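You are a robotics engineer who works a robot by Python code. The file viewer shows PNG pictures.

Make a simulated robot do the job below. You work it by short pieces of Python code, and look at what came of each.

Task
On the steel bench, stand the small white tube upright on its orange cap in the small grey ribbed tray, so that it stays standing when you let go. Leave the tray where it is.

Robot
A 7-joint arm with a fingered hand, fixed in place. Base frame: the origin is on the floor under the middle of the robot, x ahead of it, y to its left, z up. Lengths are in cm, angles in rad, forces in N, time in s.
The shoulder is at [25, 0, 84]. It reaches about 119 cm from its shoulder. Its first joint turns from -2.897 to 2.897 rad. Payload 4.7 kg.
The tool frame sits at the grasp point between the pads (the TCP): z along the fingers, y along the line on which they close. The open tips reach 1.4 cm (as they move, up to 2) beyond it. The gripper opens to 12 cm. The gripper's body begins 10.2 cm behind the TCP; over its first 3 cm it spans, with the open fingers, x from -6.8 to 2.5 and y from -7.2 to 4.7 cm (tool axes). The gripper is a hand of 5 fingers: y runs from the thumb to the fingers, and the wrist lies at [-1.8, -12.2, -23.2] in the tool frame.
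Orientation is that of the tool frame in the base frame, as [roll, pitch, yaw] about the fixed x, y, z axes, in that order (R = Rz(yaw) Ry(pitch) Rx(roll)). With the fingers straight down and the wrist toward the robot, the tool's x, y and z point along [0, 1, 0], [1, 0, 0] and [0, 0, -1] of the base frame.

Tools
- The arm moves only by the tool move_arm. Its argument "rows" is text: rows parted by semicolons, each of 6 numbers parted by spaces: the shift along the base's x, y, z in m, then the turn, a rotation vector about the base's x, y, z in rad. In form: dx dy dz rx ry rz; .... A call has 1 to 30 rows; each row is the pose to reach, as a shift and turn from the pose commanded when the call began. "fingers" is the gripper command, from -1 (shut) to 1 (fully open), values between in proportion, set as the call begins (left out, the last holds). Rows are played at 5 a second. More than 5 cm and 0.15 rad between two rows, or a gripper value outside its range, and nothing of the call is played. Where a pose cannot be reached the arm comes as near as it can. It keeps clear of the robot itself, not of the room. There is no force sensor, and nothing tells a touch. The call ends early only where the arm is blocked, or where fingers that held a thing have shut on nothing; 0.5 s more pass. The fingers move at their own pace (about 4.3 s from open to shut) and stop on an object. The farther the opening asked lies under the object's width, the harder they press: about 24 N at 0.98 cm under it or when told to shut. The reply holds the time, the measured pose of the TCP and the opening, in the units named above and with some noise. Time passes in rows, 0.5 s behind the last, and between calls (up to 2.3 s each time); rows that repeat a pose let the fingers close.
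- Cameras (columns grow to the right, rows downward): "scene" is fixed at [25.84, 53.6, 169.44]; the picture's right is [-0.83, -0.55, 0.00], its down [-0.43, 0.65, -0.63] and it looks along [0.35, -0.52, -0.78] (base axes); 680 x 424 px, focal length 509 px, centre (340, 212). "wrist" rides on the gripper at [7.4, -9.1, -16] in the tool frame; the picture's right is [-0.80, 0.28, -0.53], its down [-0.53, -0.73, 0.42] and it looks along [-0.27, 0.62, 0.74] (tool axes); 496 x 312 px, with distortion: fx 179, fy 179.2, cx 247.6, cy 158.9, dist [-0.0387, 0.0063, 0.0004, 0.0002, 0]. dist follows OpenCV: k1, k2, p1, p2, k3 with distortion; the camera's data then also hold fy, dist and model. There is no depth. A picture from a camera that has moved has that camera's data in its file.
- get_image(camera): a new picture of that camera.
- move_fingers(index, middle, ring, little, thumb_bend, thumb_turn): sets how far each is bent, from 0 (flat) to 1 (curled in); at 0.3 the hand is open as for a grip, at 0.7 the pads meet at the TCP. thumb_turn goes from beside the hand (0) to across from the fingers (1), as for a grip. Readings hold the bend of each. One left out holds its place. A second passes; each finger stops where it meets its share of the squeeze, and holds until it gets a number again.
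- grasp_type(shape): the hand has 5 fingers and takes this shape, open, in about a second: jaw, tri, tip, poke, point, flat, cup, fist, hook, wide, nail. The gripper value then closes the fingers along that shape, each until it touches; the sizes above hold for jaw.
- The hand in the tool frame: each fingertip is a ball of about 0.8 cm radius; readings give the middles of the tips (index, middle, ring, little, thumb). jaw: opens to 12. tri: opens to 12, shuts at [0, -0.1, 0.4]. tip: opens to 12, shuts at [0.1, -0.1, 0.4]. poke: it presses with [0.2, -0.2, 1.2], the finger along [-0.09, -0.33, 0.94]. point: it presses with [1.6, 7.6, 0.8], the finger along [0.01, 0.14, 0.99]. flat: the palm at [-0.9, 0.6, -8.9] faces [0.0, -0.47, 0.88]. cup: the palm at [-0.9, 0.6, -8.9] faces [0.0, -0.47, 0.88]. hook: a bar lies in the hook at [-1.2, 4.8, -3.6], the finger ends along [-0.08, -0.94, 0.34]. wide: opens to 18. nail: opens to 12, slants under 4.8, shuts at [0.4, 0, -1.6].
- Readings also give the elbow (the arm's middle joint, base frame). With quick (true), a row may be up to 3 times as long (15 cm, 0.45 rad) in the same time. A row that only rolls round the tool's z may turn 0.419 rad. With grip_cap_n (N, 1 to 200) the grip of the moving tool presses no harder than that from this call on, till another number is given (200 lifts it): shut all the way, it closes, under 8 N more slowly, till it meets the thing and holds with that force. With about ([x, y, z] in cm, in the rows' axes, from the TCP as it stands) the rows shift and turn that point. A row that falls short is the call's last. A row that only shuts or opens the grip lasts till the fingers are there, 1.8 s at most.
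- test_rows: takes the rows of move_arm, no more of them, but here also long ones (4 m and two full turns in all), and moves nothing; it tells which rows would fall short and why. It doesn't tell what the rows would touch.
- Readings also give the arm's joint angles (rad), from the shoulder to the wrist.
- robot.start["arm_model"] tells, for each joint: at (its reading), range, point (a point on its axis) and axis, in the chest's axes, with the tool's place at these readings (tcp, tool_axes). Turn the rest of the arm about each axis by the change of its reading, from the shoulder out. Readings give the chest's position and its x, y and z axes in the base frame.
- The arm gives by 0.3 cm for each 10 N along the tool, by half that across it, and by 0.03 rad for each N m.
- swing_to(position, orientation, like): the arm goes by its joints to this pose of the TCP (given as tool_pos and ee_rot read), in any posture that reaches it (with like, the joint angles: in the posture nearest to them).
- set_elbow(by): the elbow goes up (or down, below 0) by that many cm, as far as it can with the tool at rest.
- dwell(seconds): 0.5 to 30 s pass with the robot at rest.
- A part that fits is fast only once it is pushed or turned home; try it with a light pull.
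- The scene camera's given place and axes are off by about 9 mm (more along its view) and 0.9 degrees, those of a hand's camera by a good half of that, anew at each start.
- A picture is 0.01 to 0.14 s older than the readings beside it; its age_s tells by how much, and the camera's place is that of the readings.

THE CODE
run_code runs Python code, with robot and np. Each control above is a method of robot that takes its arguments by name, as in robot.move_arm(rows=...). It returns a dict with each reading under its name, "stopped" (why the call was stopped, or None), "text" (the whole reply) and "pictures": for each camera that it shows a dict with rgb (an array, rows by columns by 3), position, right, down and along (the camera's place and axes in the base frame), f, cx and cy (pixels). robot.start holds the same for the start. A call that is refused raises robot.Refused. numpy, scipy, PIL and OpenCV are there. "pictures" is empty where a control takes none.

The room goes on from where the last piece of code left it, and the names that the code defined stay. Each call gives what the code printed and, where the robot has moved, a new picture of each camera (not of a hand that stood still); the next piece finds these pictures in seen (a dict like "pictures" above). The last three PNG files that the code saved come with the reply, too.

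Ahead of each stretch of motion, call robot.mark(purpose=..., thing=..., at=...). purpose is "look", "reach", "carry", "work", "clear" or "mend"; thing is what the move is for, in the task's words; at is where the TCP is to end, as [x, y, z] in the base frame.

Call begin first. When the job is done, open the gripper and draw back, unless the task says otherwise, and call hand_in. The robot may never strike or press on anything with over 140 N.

Request:
begin()

```text
The code runs in /workdir/runs/start0.
t: 0.0
tool_pos: [47.43, -0.13, 122.35]
ee_rot: [3.14, 0.001, 1.569]
finger_gap: 11.94
shape: jaw
bend: [0.3, 0.3, 0.3, 0.3, 0.3, 0.97]
fingertips: [[0.64, 6.83, 0.43], [-1.28, 6.81, 0.47], [-3.29, 6.92, 0.0], [-5.07, 6.72, -2.23], [-0.02, -6.9, 0.33]]
joint angles: [0.187, -0.709, 0.044, 1.822, 0.113, 1.347, -0.173]
elbow: [-2.26, 5.16, 124.37]
chest position: [25.13, 0.07, 84.03]
chest axes: [[1.0, 0.0, -0.0001], [0.0, 1.0, 0.0], [0.0001, 0.0, 1.0]]
at 0 s; pictures: scene, wrist
```

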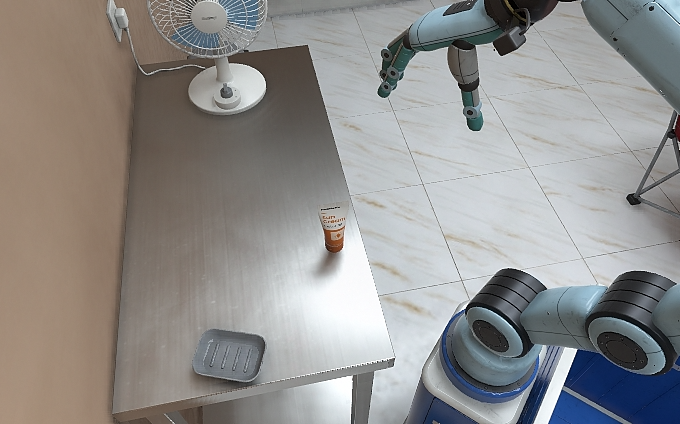

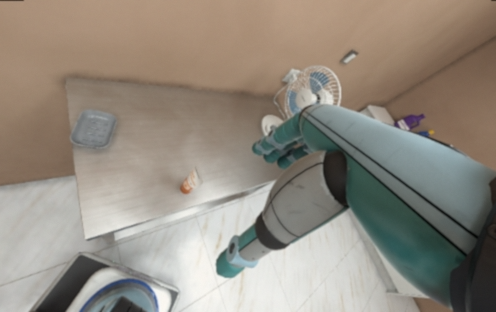

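```python
from PIL import Image
import cv2
S=robot.start
print(S.keys())
for k,v in S.items():
    if k!='pictures': print(k,v)
for c,p in S['pictures'].items():
    print(c,{k:v for k,v in p.items() if k!='rgb'})
def crop(p,box,s,name):
    im=Image.fromarray(np.asarray(p['rgb']).astype(np.uint8)).crop(box)
    im=im.resize((im.width*s,im.height*s),Image.BICUBIC); im.save(name)
P0=S['pictures']
crop(P0['scene'],(290,185,380,285),9,'a.png')
crop(P0['scene'],(175,310,285,400),9,'b.png')
crop(P0['wrist'],(55,90,225,220),6,'c.png')
```

```text
dict_keys(['stopped', 'text', 't', 'tool_pos', 'ee_rot', 'finger_gap', 'shape', 'bend', 'fingertips', 'joint angles', 'elbow', 'chest position', 'chest axes', 'pictures', 'arm_model'])
stopped None
text t: 0.0
tool_pos: [47.43, -0.13, 122.35]
ee_rot: [3.14, 0.001, 1.569]
finger_gap: 11.94
shape: jaw
bend: [0.3, 0.3, 0.3, 0.3, 0.3, 0.97]
fingertips: [[0.64, 6.83, 0.43], [-1.28, 6.81, 0.47], [-3.29, 6.92, 0.0], [-5.07, 6.72, -2.23], [-0.02, -6.9, 0.33]]
joint angles: [0.187, -0.709, 0.044, 1.822, 0.113, 1.347, -0.173]
elbow: [-2.26, 5.16, 124.37]
chest position: [25.13, 0.07, 84.03]
chest axes: [[1.0, 0.0, -0.0001], [0.0, 1.0, 0.0], [0.0001, 0.0, 1.0]]
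t 0.0
tool_pos [47.43, -0.13, 122.35]
ee_rot [3.14, 0.001, 1.569]
finger_gap 11.94
shape jaw
bend [0.3, 0.3, 0.3, 0.3, 0.3, 0.97]
fingertips [[0.64, 6.83, 0.43], [-1.28, 6.81, 0.47], [-3.29, 6.92, 0.0], [-5.07, 6.72, -2.23], [-0.02, -6.9, 0.33]]
joint angles [0.187, -0.709, 0.044, 1.822, 0.113, 1.347, -0.173]
elbow [-2.26, 5.16, 124.37]
chest position [25.13, 0.07, 84.03]
chest axes [[1.0, 0.0, -0.0001], [0.0, 1.0, 0.0], [0.0001, 0.0, 1.0]]
arm_model {'at': [0.18588, -0.70808, 0.04294, 1.82177, 0.11327, 1.34809, -0.17349], 'range': [[-2.86234, 2.86234], [-1.46608, 2.05949], [-0.45379, 1.65806], [0.03491, 2.56563], [-2.86234, 2.86234], [-2.00713, 2.00713], [-3.00197, 3.00197]], 'point': [[0.0, 0.0, -15.99], [-0.01, 0.0, 0.01], [-15.59, 2.93, 18.53], [-27.09, 5.09, 40.33], [-16.33, 3.07, 49.8], [10.12, -1.91, 61.63], [14.34, -1.92, 56.05]], 'axis': [[0.0001, 0.0, -1.0], [0.1848, 0.9828, 0.0], [0.1848, 0.9828, 0.0], [0.1848, 0.9828, 0.0], [0.8996, -0.1692, 0.4026], [0.1389, 0.9849, 0.1035], [0.6025, -0.0011, -0.7981]], 'slides': [False, False, False, False, False, False, False], 'tcp': [22.39, -0.15, 38.41], 'tool_axes': [[0.0011, 1.0, -0.0005], [1.0, -0.0011, 0.0008], [0.0008, -0.0005, -1.0]]}
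scene {'position': array([ 25.84,  53.6 , 169.44]), 'right': array([-0.8325, -0.554 ,  0.    ]), 'down': array([-0.4308,  0.6474, -0.6288]), 'along': array([ 0.3483, -0.5235, -0.7776]), 'f': 509.4, 'cx': 340.0, 'cy': 212.0, 'age_s': 0.072}
wrist {'position': array([ 38.19,   7.32, 138.45]), 'right': array([ 0.2784, -0.8036,  0.526 ]), 'down': array([-0.7322, -0.532 , -0.4252]), 'along': array([ 0.6215, -0.2668, -0.7366]), 'f': 179.0, 'cx': 247.6, 'cy': 158.9, 'fy': 179.2, 'dist': array([-0.0387,  0.0063,  0.0004,  0.0002,  0.    ]), 'model': 'radial', 'age_s': 0.037}
at 0 s; pictures: a.png, b.png, c.png
```

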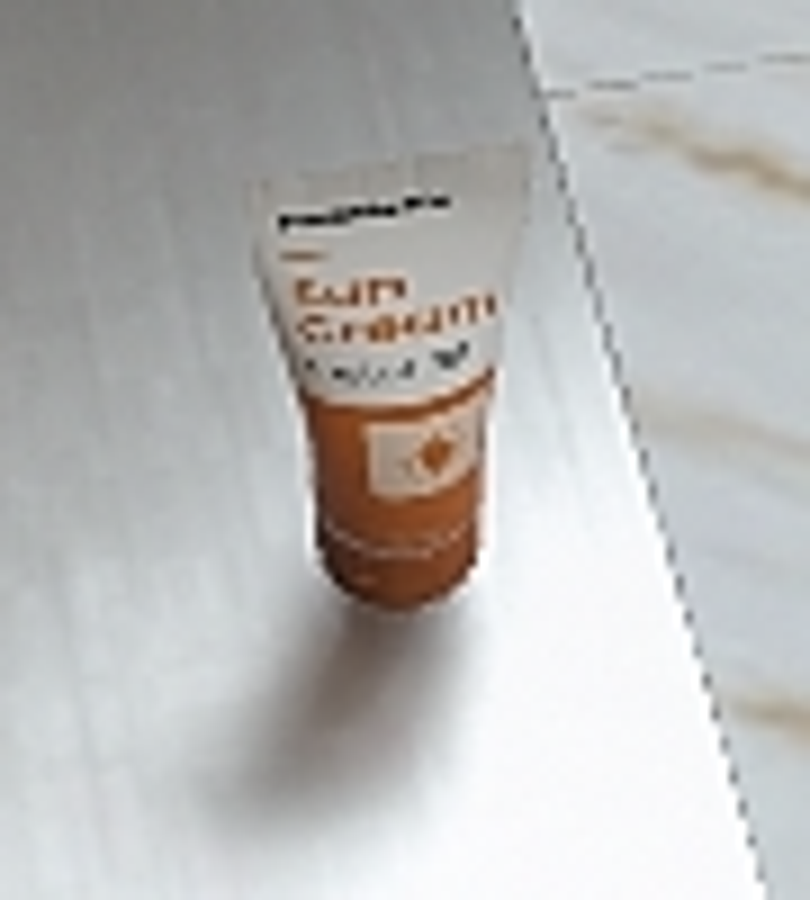

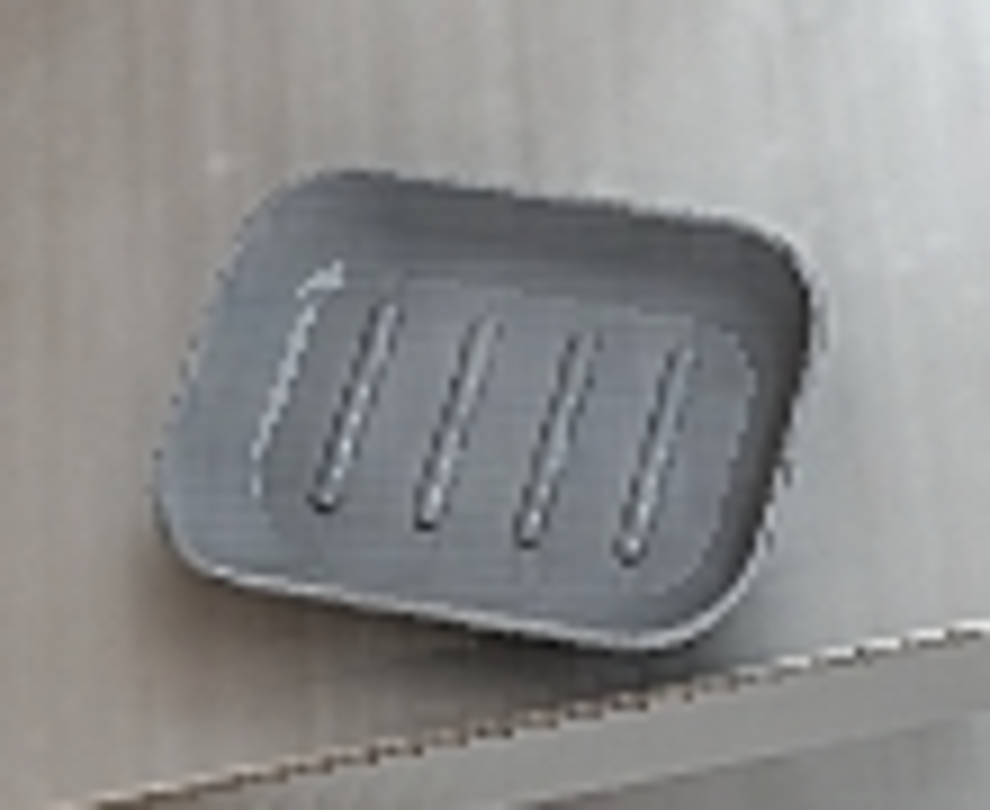

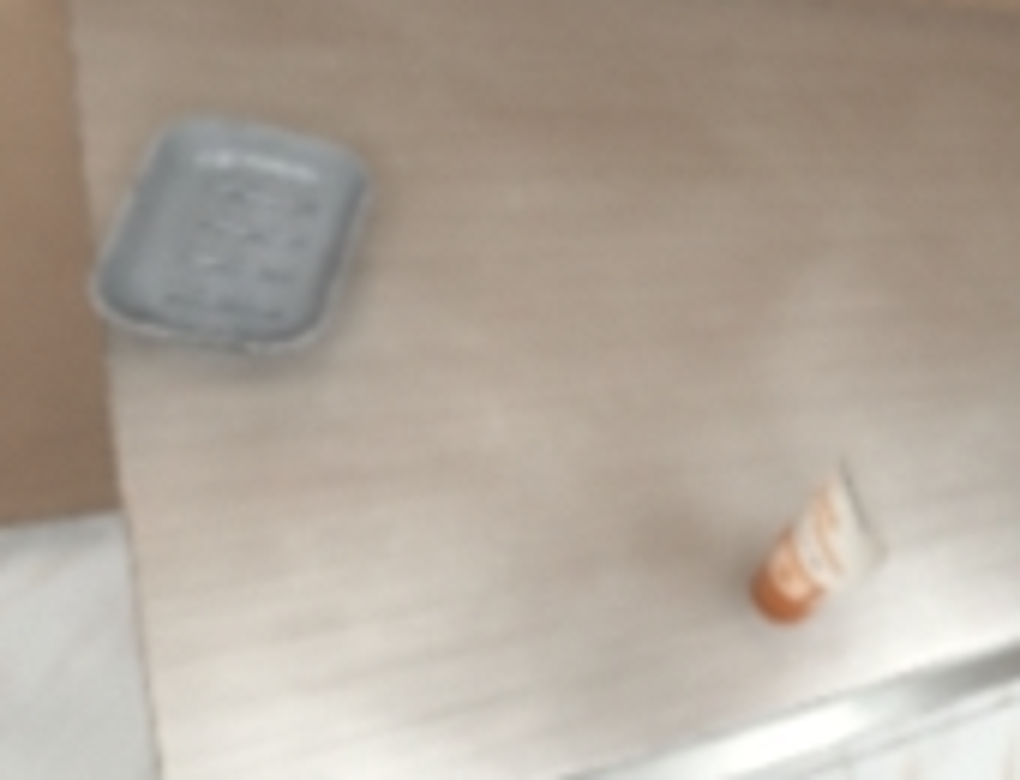

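```python
from scipy.spatial.transform import Rotation as Rot
def ray(p,u,v):
    if 'dist' in p:
        K=np.array([[p['f'],0,p['cx']],[0,p['fy'],p['cy']],[0,0,1]])
        x,y=cv2.undistortPointsIter(np.array([[[u,v]]],float),K,np.array(p['dist']),None,None,(3,100,1e-9))[0,0]
    else:
        x,y=(u-p['cx'])/p['f'],(v-p['cy'])/p['f']
    d=x*np.array(p['right'])+y*np.array(p['down'])+np.array(p['along'])
    return np.array(p['position'],float),d/np.linalg.norm(d)
def proj(p,X):
    X=np.atleast_2d(X).astype(float)-p['position']
    c=np.c_[X@p['right'],X@p['down'],X@p['along']]
    K=np.array([[p['f'],0,p['cx']],[0,p.get('fy',p['f']),p['cy']],[0,0,1]])
    return cv2.projectPoints(c,np.zeros(3),np.zeros(3),K,np.array(p.get('dist',np.zeros(5))))[0][:,0]
def tri(rs):
    A=np.zeros((3,3));b=np.zeros(3)
    for o,d in rs:
        M=np.eye(3)-np.outer(d,d);A+=M;b+=M@o
    X=np.linalg.solve(A,b)
    return X.round(2),[round(float(np.linalg.norm(np.cross(X-o,d))),2) for o,d in rs]
def onz(p,u,v,z):
    o,d=ray(p,u,v);return (o+d*(z-o[2])/d[2]).round(2)
sc,wr=P0['scene'],P0['wrist']
pairs={'corner near left':((395,358),(85,238)),'corner far left':((112,414),(66,78)),
'crimp a':((290+250/9,185+180/9),(55+843/6,90+457/6)),'crimp b':((290+535/9,185+142/9),(55+886/6,90+555/6)),
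'cap':((290+398/9,185+545/9),(55+785/6,90+595/6)),'tray':((175+505/9,310+435/9),(55+240/6,90+250/6)),
'thumbtip':((475,124),(227,266))}
for k,(a,b) in pairs.items(): print(k,tri([ray(sc,*a),ray(wr,*b)]))
crop(sc,(340,0,560,150),5,'a.png')
crop(wr,(0,0,496,312),3,'b.png')
crop(sc,(0,0,680,424),2,'c.png')
```

```text
corner near left (array([38.72, 17.1 , 81.33]), [0.48, 0.48])
corner far left (array([73.96, 51.94, 79.96]), [0.17, 0.17])
crimp a (array([63.04,  4.71, 95.19]), [0.46, 0.46])
crimp b (array([58.66,  1.23, 96.53]), [0.12, 0.12])
cap (array([61.06,  2.85, 81.86]), [0.0, 0.0])
tray (array([62.84, 33.5 , 81.57]), [0.09, 0.09])
thumbtip (array([ 39.89,   0.44, 123.92]), [0.31, 0.31])
at 0 s; pictures: a.png, b.png, c.png
```

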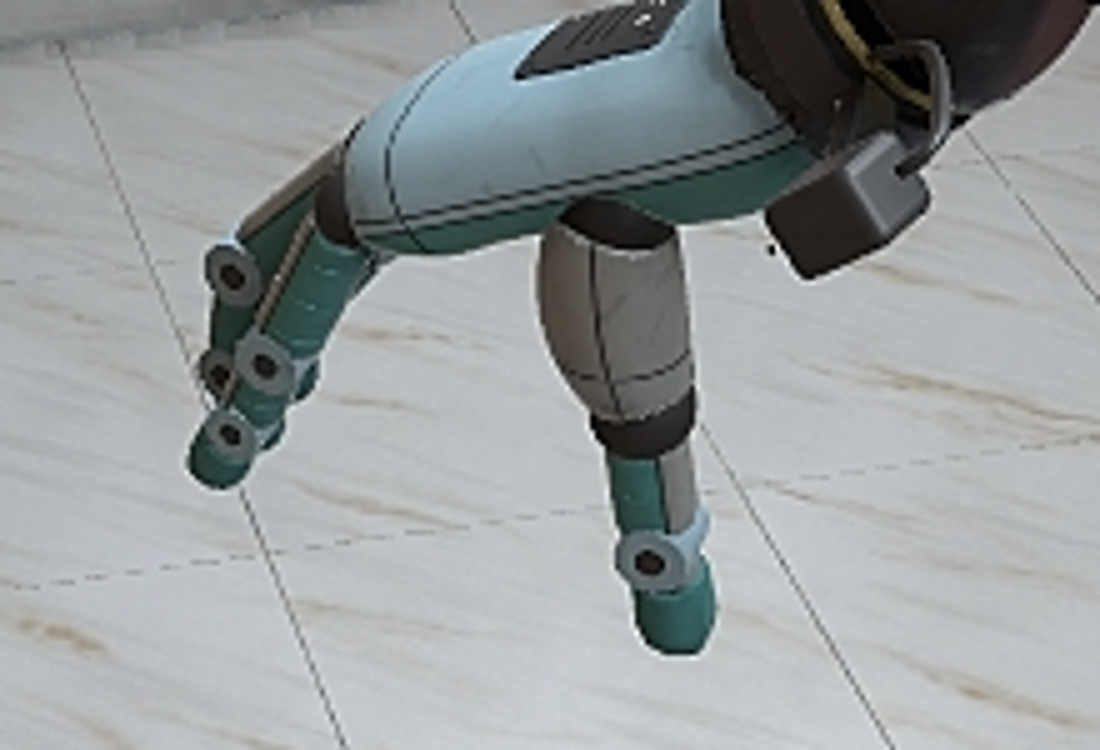

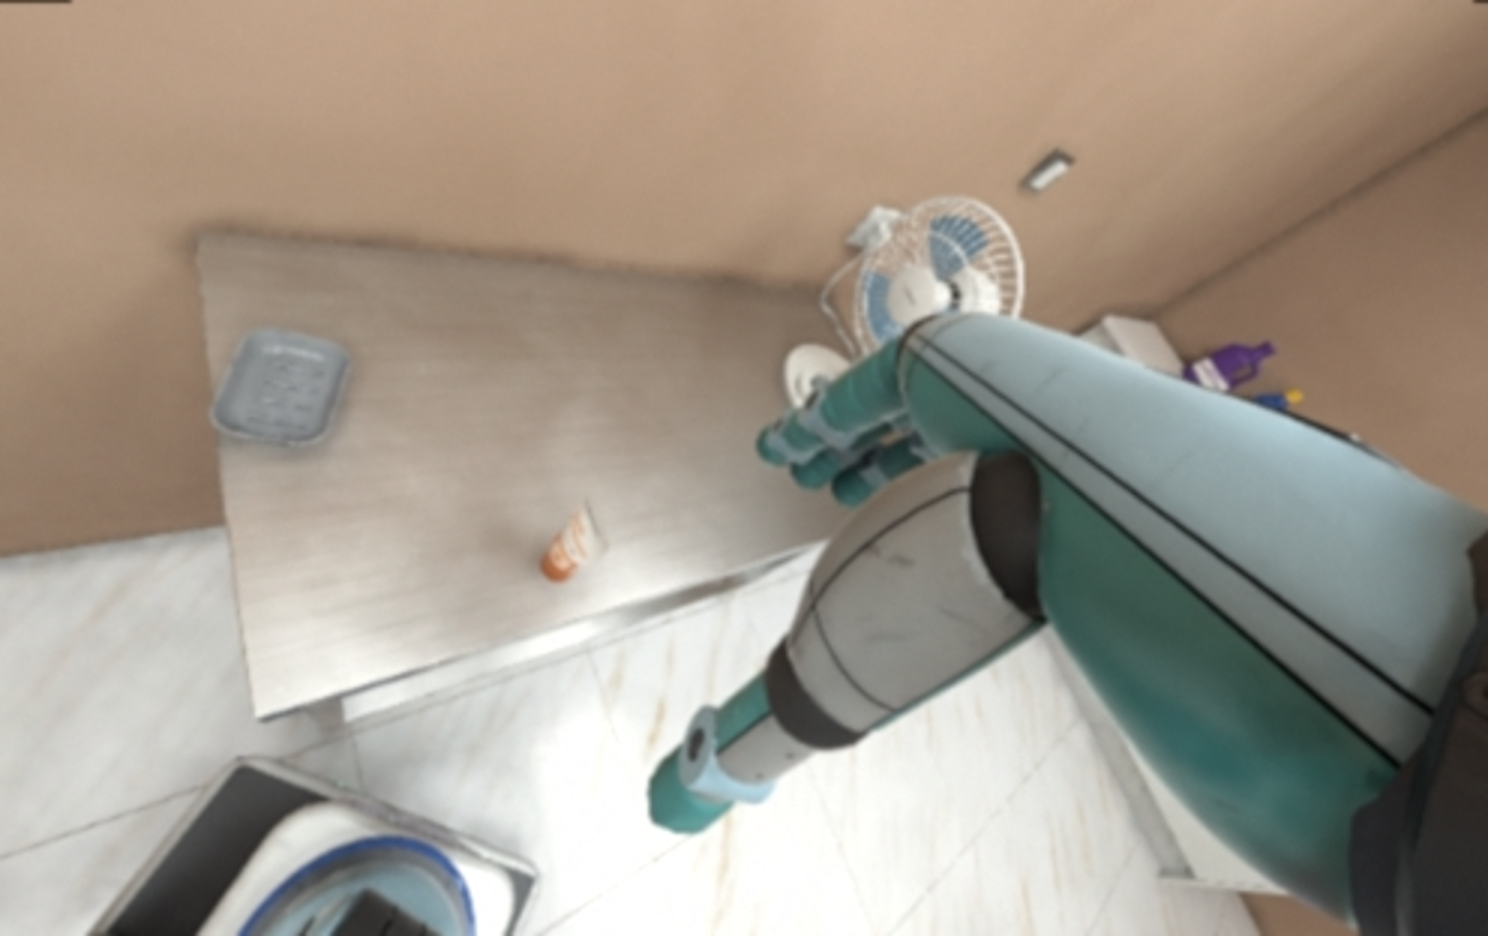

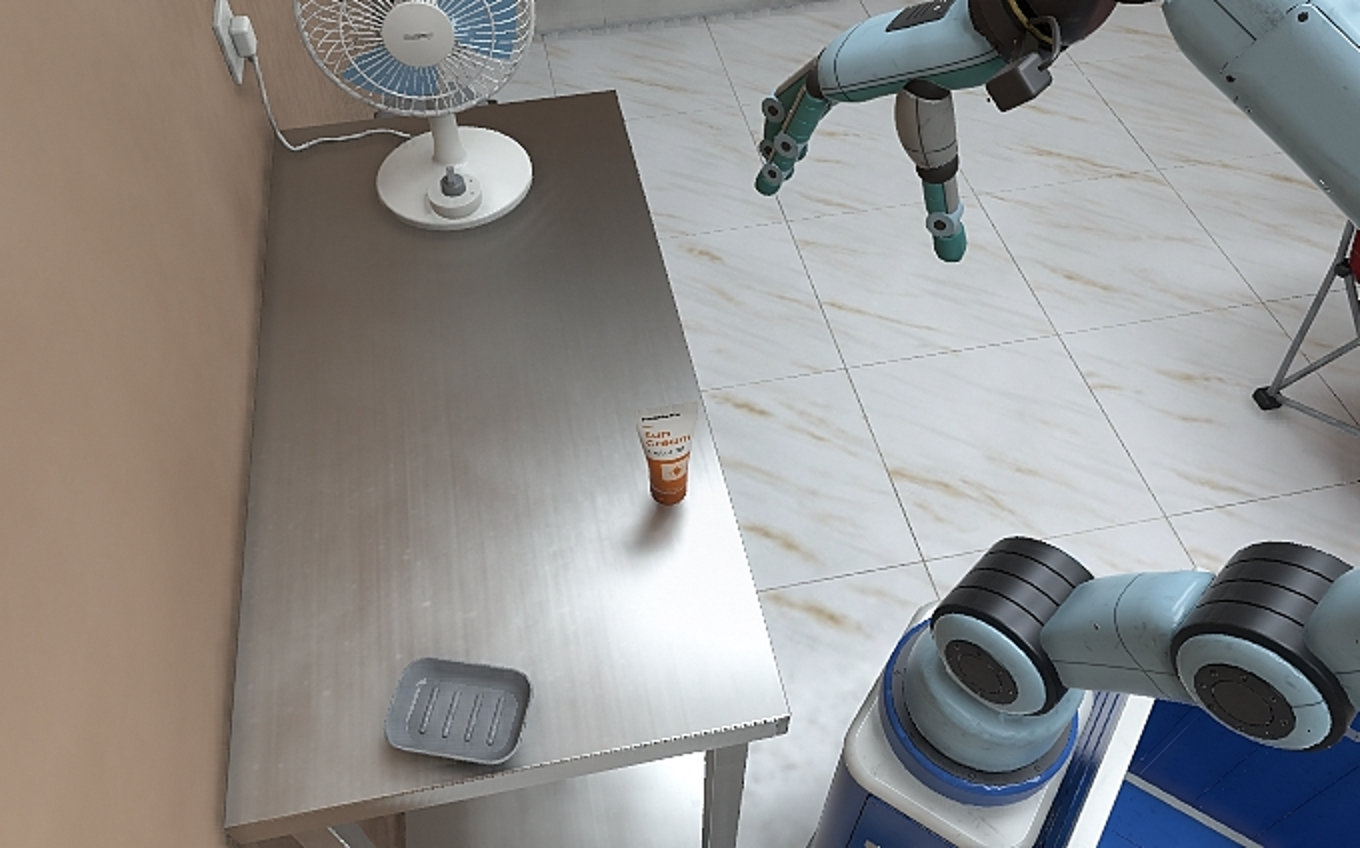

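```python
def snap(cam,n=8):
    ps=[];rs=[]
    for i in range(n):
        r=robot.get_image(camera=cam); ps.append(r['pictures'][cam]); rs.append(r)
    p=dict(ps[-1]); p['rgb']=np.mean([q['rgb'].astype(float) for q in ps],0)
    for k in ('position','right','down','along'): p[k]=np.mean([q[k] for q in ps],0)
    p['reads']=[{k:v for k,v in r.items() if k!='pictures'} for r in rs]
    return p
sc0=snap('scene');wr0=snap('wrist')
print(wr0['reads'][-1]); print(wr0['position'],wr0['along'])
def crop(p,box,s,name,stretch=False,pts=None,lines=None):
    a=np.asarray(p['rgb']).astype(np.float32)[box[1]:box[3],box[0]:box[2]]
    a=cv2.resize(a,None,fx=s,fy=s,interpolation=cv2.INTER_CUBIC)
    if stretch:
        lo,hi=(np.percentile(a,0.5),np.percentile(a,99.5)) if stretch is True else stretch
        a=(a-lo)/(hi-lo)*255
    a=np.ascontiguousarray(np.clip(a,0,255).astype(np.uint8))
    f=lambda q:((np.asarray(q,float)-box[:2])*s).round().astype(np.int32)
    if lines is not None:
        for L in lines: cv2.polylines(a,[f(L)],False,(0,255,0),1,cv2.LINE_AA)
    if pts is not None:
        for q in pts: cv2.drawMarker(a,tuple(int(t) for t in f(q)),(255,0,255),cv2.MARKER_CROSS,11,1)
    Image.fromarray(a).save(name)
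crop(sc0,(305,192,365,262),14,'a.png',True)
crop(wr0,(170,158,215,203),20,'b.png',True)
a=onz(sc0,290+250/9,185+180/9,95);b=onz(sc0,290+535/9,185+142/9,95);print(a,b,np.degrees(np.arctan2(*(a-b)[1::-1])),np.linalg.norm(a-b))
for q in [(392,300),(322,505),(490,318),(427,522),(588,335),(527,540),(686,350),(628,555)]: print(onz(sc0,175+q[0]/9,310+q[1]/9,81.3))
print(robot.test_rows(rows="0.135 0.03 -0.22 0 0 -0.87; 0.135 0.03 -0.33 0 0 -0.87; 0.135 0.03 -0.27 0 0 -0.87; 0.155 0.335 -0.27 0 0 0.3; 0.155 0.335 -0.32 0 0 0.3")['text'])
```

```text
{'stopped': None, 'text': 'taken', 'taken': ''}
[ 38.19   7.32 138.45] [ 0.6215 -0.2668 -0.7366]
[63.65  4.4  95.  ] [59.21  0.18 95.  ] 43.54476202166412 6.125520386057007
[66.71 32.54 81.3 ]
[64.92 36.56 81.3 ]
[64.78 31.73 81.3 ]
[62.95 35.67 81.3 ]
[62.87 30.9  81.3 ]
[61.06 34.85 81.3 ]
[61.   30.04 81.3 ]
[59.2  33.98 81.3 ]
every row is in reach
fingertips at the last pose, as now bent (base frame): [[69.2, 36.0, 90.0], [69.8, 34.1, 89.9], [70.5, 32.2, 90.4], [70.8, 30.5, 92.6], [56.3, 31.3, 90.1]]
at 0 s; pictures: scene, wrist, a.png, b.png
```

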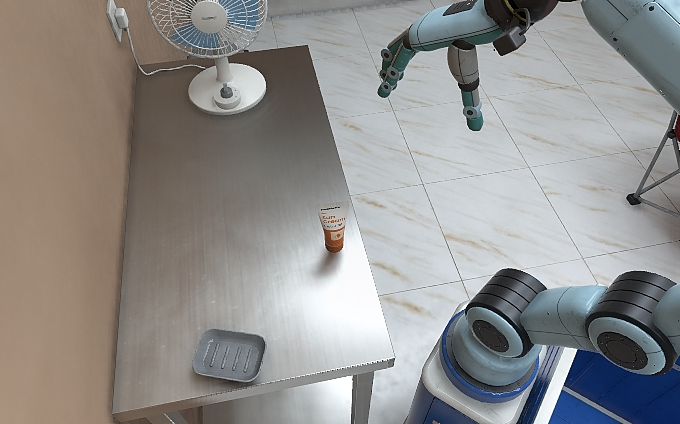

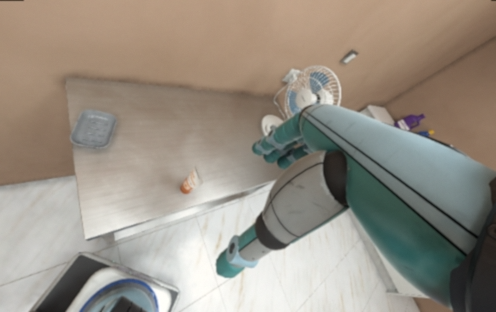

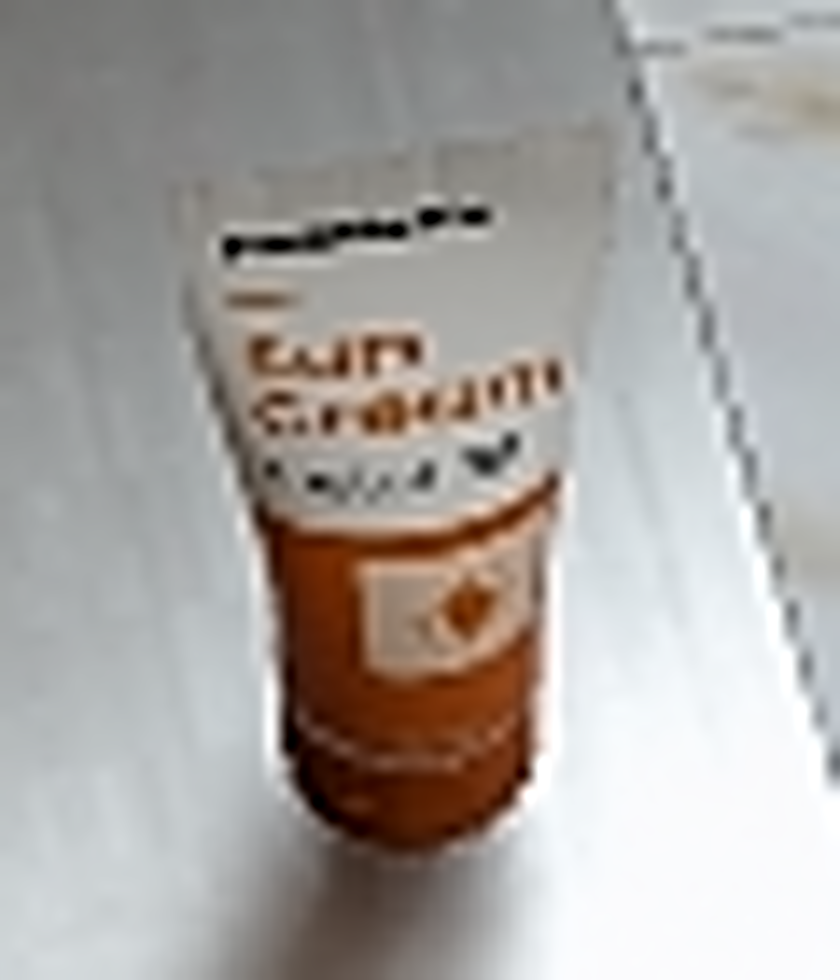

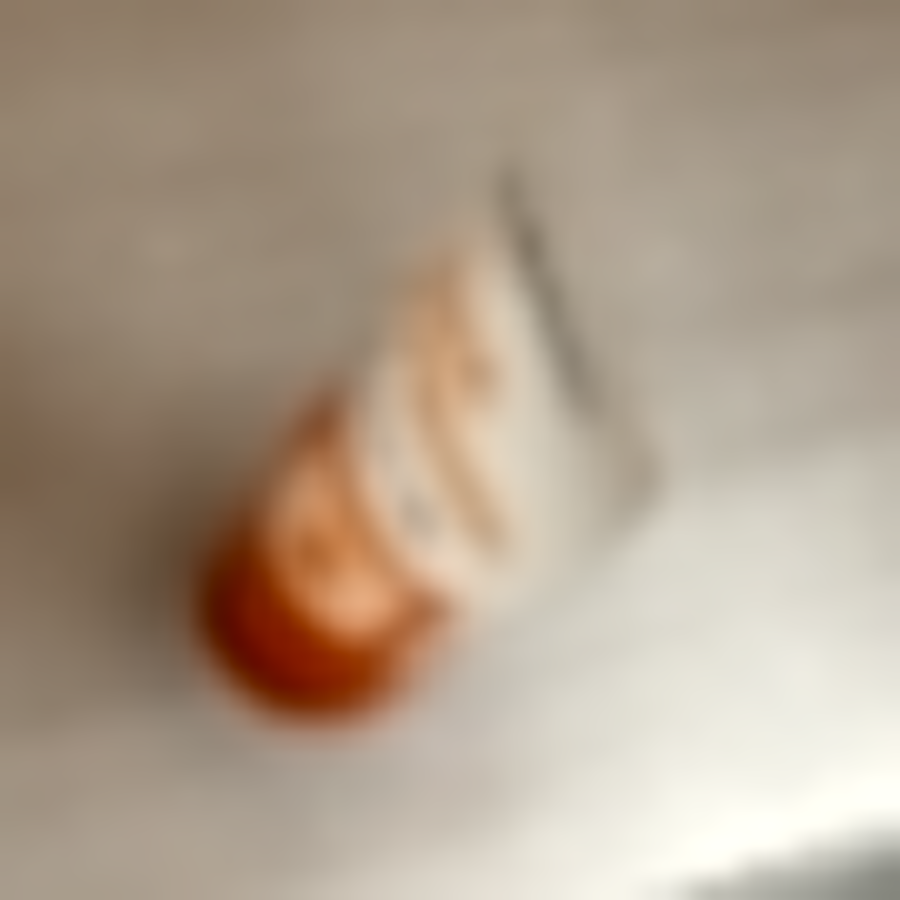

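```python
from scipy.spatial.transform import Slerp
cmdP=np.array([47.41,-0.14,122.38]); cmdR=Rot.from_euler('xyz',[np.pi,0,1.5697])
def down(yaw): return Rot.from_euler('xyz',[np.pi,0,yaw])
log=[]
def play(poses,**kw):
    global cmdP,cmdR,last
    rows="; ".join(" ".join("%.5f"%t for t in np.r_[(np.array(p)-cmdP)/100,(R*cmdR.inv()).as_rotvec()]) for p,R in poses)
    r=robot.move_arm(rows=rows,**kw)
    cmdP=np.array(poses[-1][0],float);cmdR=poses[-1][1];last=r;log.append(r)
    print(r['text']);print('stopped',r['stopped'],'cmd',cmdP.round(2),cmdR.as_euler('xyz').round(3))
    return r
def line(p,R,n,ease=True):
    sl=Slerp([0,1],Rot.concatenate([cmdR,R]));out=[]
    for i in range(1,n+1):
        s=i/n
        if ease: s=min(1,0.5-0.5*np.cos(np.pi*s))
        out.append((cmdP+(np.array(p)-cmdP)*s,sl(s)))
    return out
robot.mark(purpose="reach",thing="small white tube",at=[61.3,2.9,89.0])
r=robot.grasp_type(shape="tri");print(r['text'])
r1=play(line([61.3,2.9,99.5],down(0.76),12),fingers=0.25)
sc1=snap('scene');wr1=snap('wrist')
crop(wr1,(0,0,496,312),3,'a.png')
```

```text
t: 0.9
tool_pos: [47.42, -0.14, 122.36]
ee_rot: [3.138, 0.001, 1.569]
finger_gap: 11.85
shape: tri
bend: [0.31, 0.3, 0.94, 0.92, 0.31, 0.97]
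fingertips: [[0.92, 6.72, 0.43], [-1.08, 6.85, 0.49], [-2.95, -0.91, -6.32], [-4.39, -1.03, -6.62], [0.02, -6.96, 0.23]]
joint angles: [0.185, -0.709, 0.042, 1.822, 0.113, 1.347, -0.173]
elbow: [-2.26, 5.16, 124.37]
chest position: [25.12, 0.07, 84.03]
chest axes: [[1.0, 0.0, -0.0001], [0.0, 1.0, 0.0], [0.0001, 0.0, 1.0]]
t: 3.8
tool_pos: [61.29, 2.76, 99.43]
ee_rot: [-3.141, 0.001, 0.76]
finger_gap: 7.53
shape: tri
bend: [0.45, 0.45, 0.95, 0.96, 0.45, 0.99]
fingertips: [[1.04, 4.51, 0.52], [-0.98, 4.63, 0.5], [-3.0, -0.81, -6.56], [-4.26, -1.02, -7.39], [0.04, -4.74, 0.4]]
joint angles: [-0.374, -0.569, 0.342, 2.047, -0.66, 1.141, 1.41]
elbow: [11.5, -5.44, 129.12]
joints allow a turn about the tool's z of: [1.92, -3.84]
chest position: [25.13, 0.07, 84.03]
chest axes: [[1.0, 0.0, -0.0001], [0.0, 1.0, 0.0], [0.0001, 0.0, 1.0]]
stopped None cmd [61.3  2.9 99.5] [3.142 0.    0.76 ]
at 4 s; pictures: scene, wrist, a.png
```

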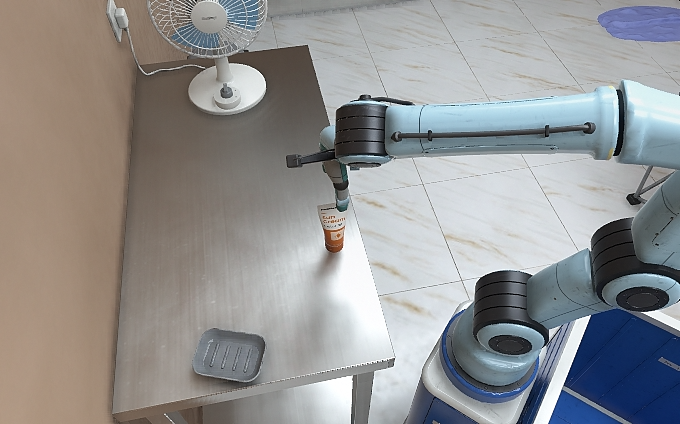

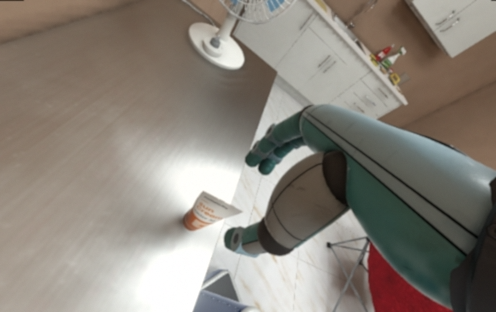

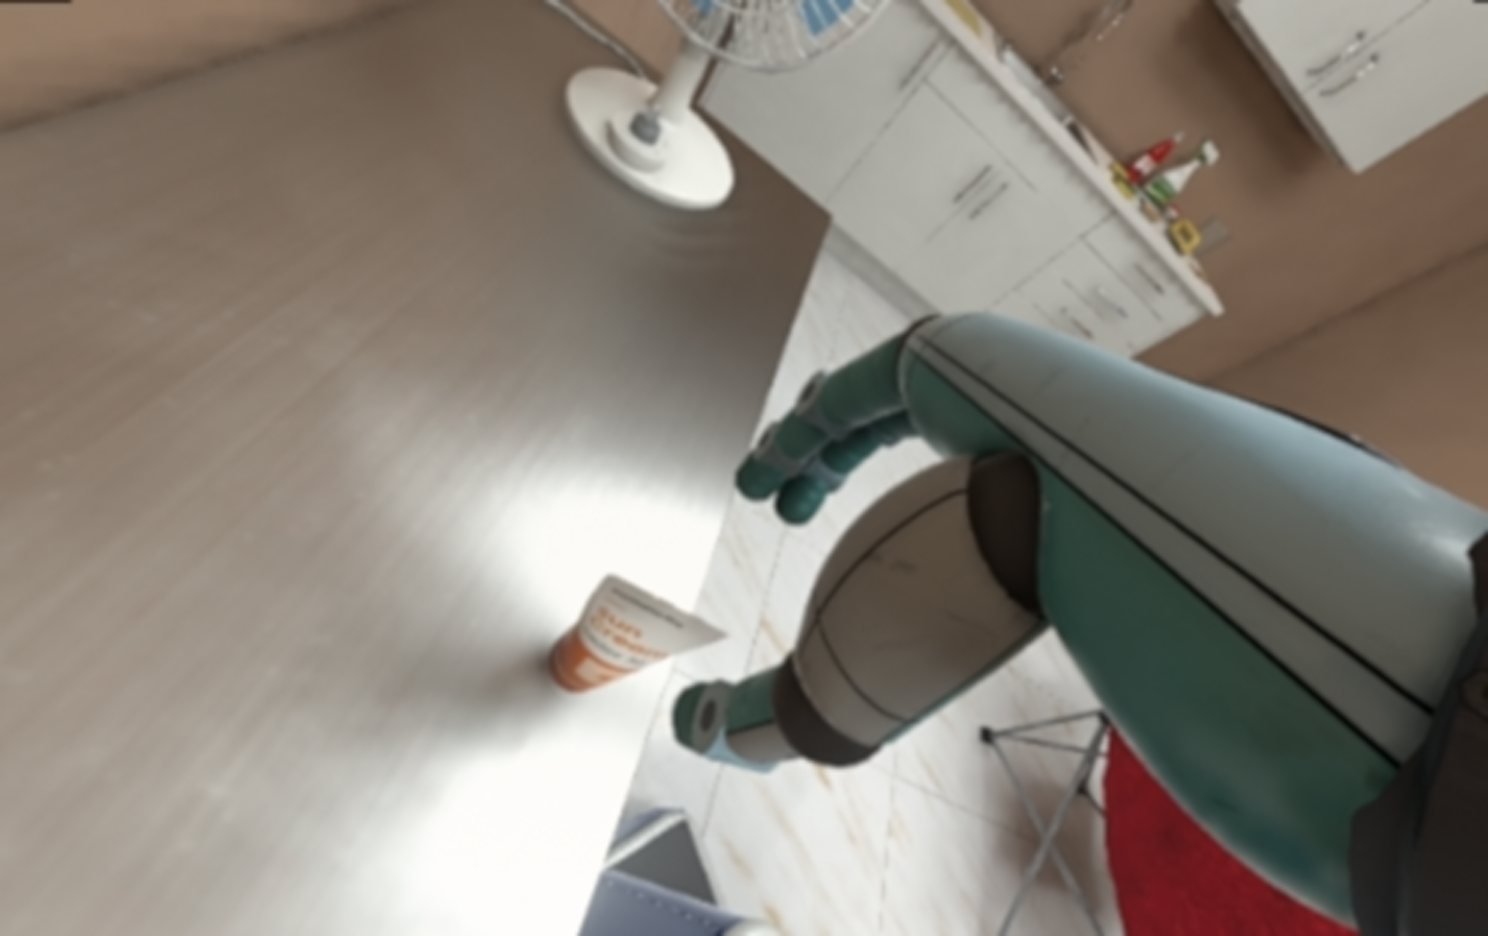

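```python
def T(r): return np.array(r['tool_pos']),Rot.from_euler('xyz',r['ee_rot'])
def tips(r):
    p,R=T(r);return p+R.apply(np.array(r['fingertips']))
def ballc(p,X,rad=0.8):
    d=X-p['position'];d/=np.linalg.norm(d);a=np.cross(d,[0.3,0.2,1]);a/=np.linalg.norm(a);b=np.cross(d,a)
    t=np.linspace(0,2*np.pi,40)[:,None]
    return proj(p,X+rad*(np.cos(t)*a+np.sin(t)*b))
crop(wr1,(175,135,290,265),9,'a.png',lines=[ballc(wr1,X) for X in tips(r1)])
crop(wr0,(205,125,310,290),7,'b.png',lines=[ballc(wr0,X) for X in tips(S)])
crop(sc1,(305,170,365,262),11,'c.png',lines=[ballc(sc1,X) for X in tips(r1)])
for p,r in((wr0,S),(wr1,r1)):
    P,R=T(r);print(R.inv().apply(p['position']-P),R.inv().apply([p['right'],p['down'],p['along']]).round(4))
```

```text
[  7.41728622  -9.22770245 -16.12214231] [[-0.8036  0.2807 -0.5248]
 [-0.5329 -0.7319  0.4246]
 [-0.2649  0.6208  0.7379]]
[  7.310078    -9.27073816 -16.0618266 ] [[-0.8034  0.28   -0.5255]
 [-0.5326 -0.7322  0.4245]
 [-0.2659  0.6209  0.7374]]
at 4 s; pictures: a.png, b.png, c.png
```

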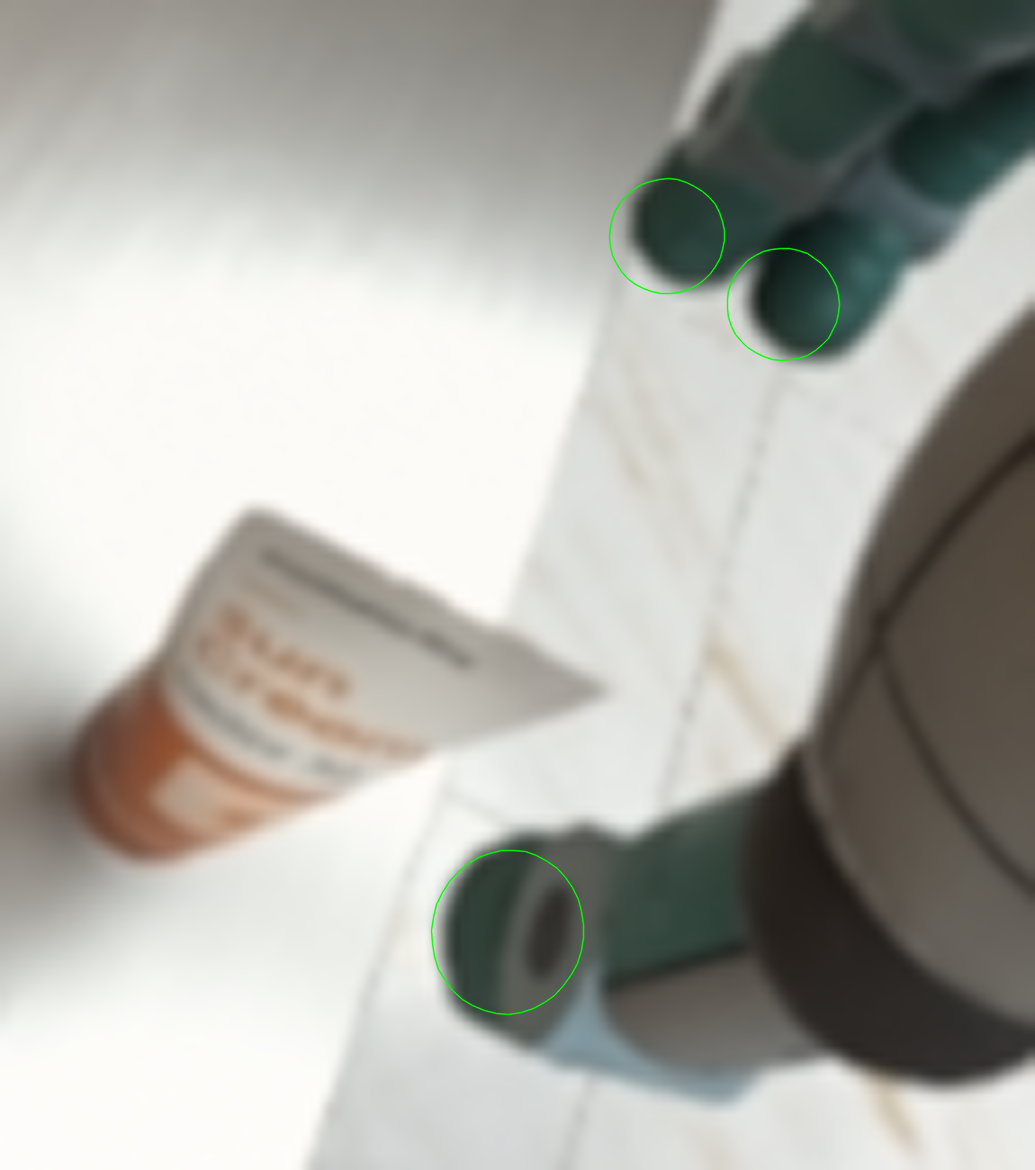

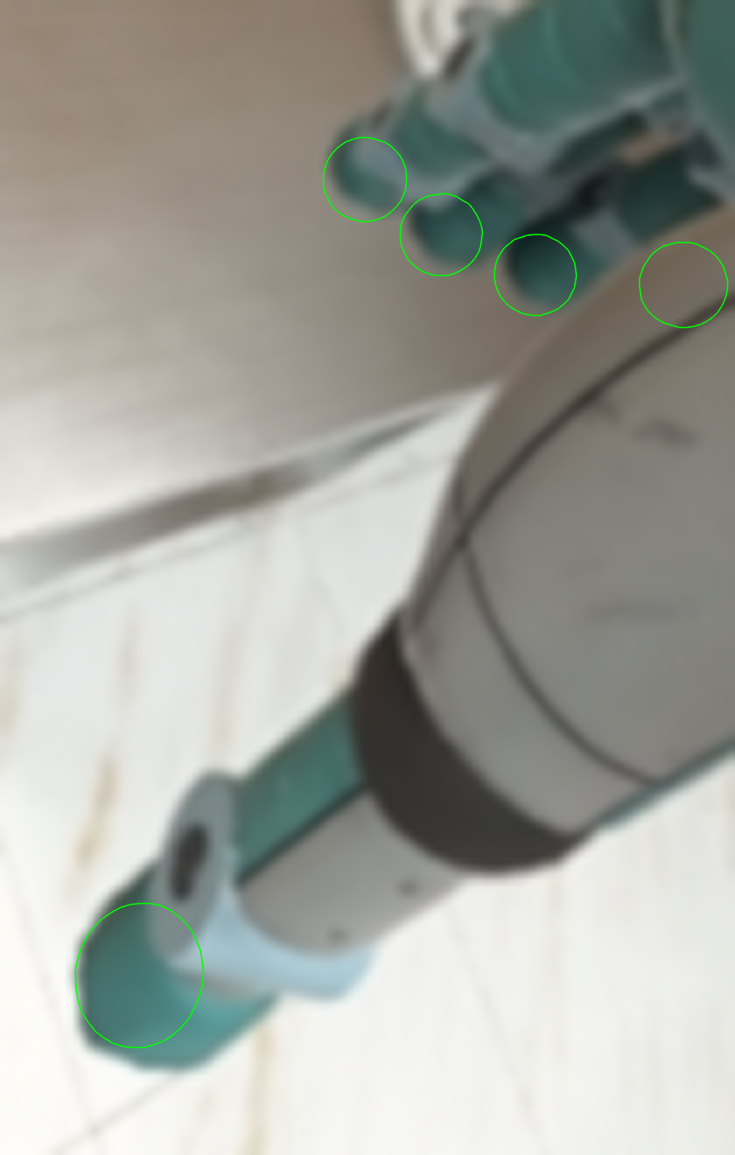

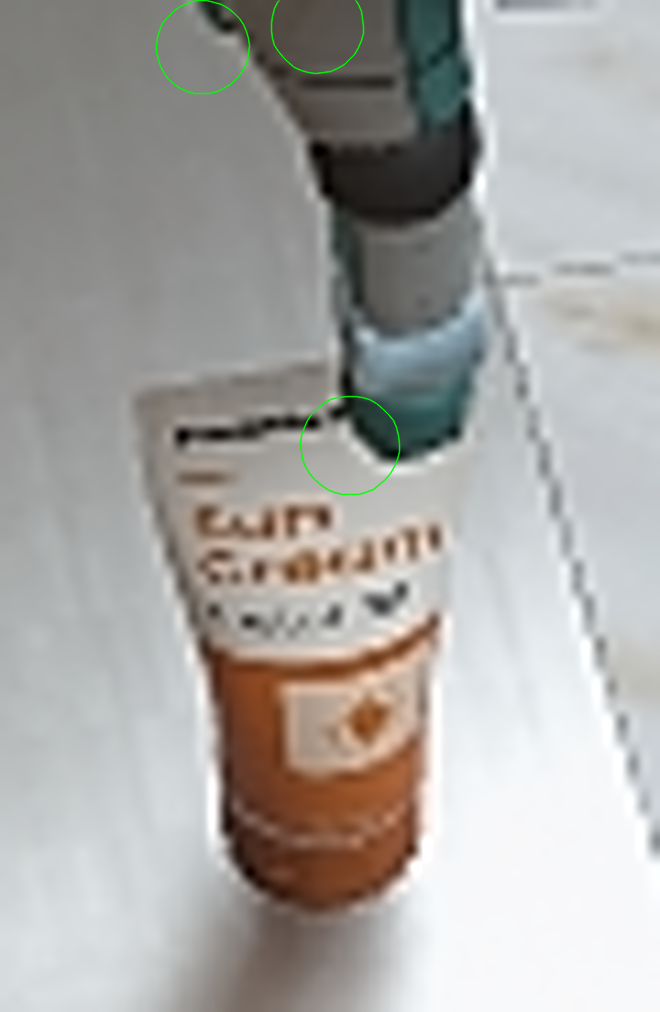

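```python
def mosaic(items,name,h=15,s=10,cols=4):
    tiles=[]
    for p,(u,v) in items:
        a=np.pad(np.asarray(p['rgb']).astype(np.float32),((40,40),(40,40),(0,0)),mode='edge')[v-h+40:v+h+40,u-h+40:u+h+40]
        a=cv2.resize(a,None,fx=s,fy=s,interpolation=cv2.INTER_CUBIC)
        lo,hi=np.percentile(a,0.3),np.percentile(a,99.7)
        a=np.ascontiguousarray(np.clip((a-lo)/(hi-lo)*255,0,255).astype(np.uint8))
        cv2.putText(a,f"{u},{v}",(3,14),0,0.5,(255,0,255),1)
        cv2.drawMarker(a,(h*s,h*s),(255,0,255),cv2.MARKER_CROSS,7,1)
        a[0,:]=0;a[:,0]=0
        tiles.append(a)
    while len(tiles)%cols: tiles.append(np.zeros_like(tiles[0]))
    Image.fromarray(np.vstack([np.hstack(tiles[i:i+cols]) for i in range(0,len(tiles),cols)])).save(name)
mosaic([(sc0,(395,358)),(wr0,(85,239)),(sc0,(112,414)),(wr0,(66,78)),
        (sc0,(308,45)),(wr1,(277,72)),(sc0,(226,91)),(wr1,(215,42)),
        (sc0,(475,124)),(sc0,(384,92)),(sc1,(342,206)),(sc1,(294,161))],'a.png')
crop(wr0,(62,100,126,158),16,'b.png',True)
crop(sc0,(187,322,273,388),13,'c.png',True)
for q in [(423,184),(528,166),(393,111),(462,280),(583,258),(489,96)]:
    X=onz(sc0,*q,0);print(q,X,proj(wr0,X).round(1),proj(wr1,X).round(1))
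```

```text
(423, 184) [ 79.73 -94.48   0.  ] [[271.1 253.4]] [[263.5 174.3]]
(528, 166) [  44.64 -131.26    0.  ] [[296.7 314.7]] [[304.5 198.8]]
(393, 111) [ 115.92 -130.52    0.  ] [[304.1 230.4]] [[273.2 135.9]]
(462, 280) [ 43.82 -58.46   0.  ] [[221.4 287.2]] [[248.7 230.9]]
(583, 258) [  8.02 -94.5    0.  ] [[248.6 368.9]] [[299.8 255.5]]
(489, 96) [  80.03 -168.87    0.  ] [[328. 281.]] [[308.4 160. ]]
at 4 s; pictures: a.png, b.png, c.png
```

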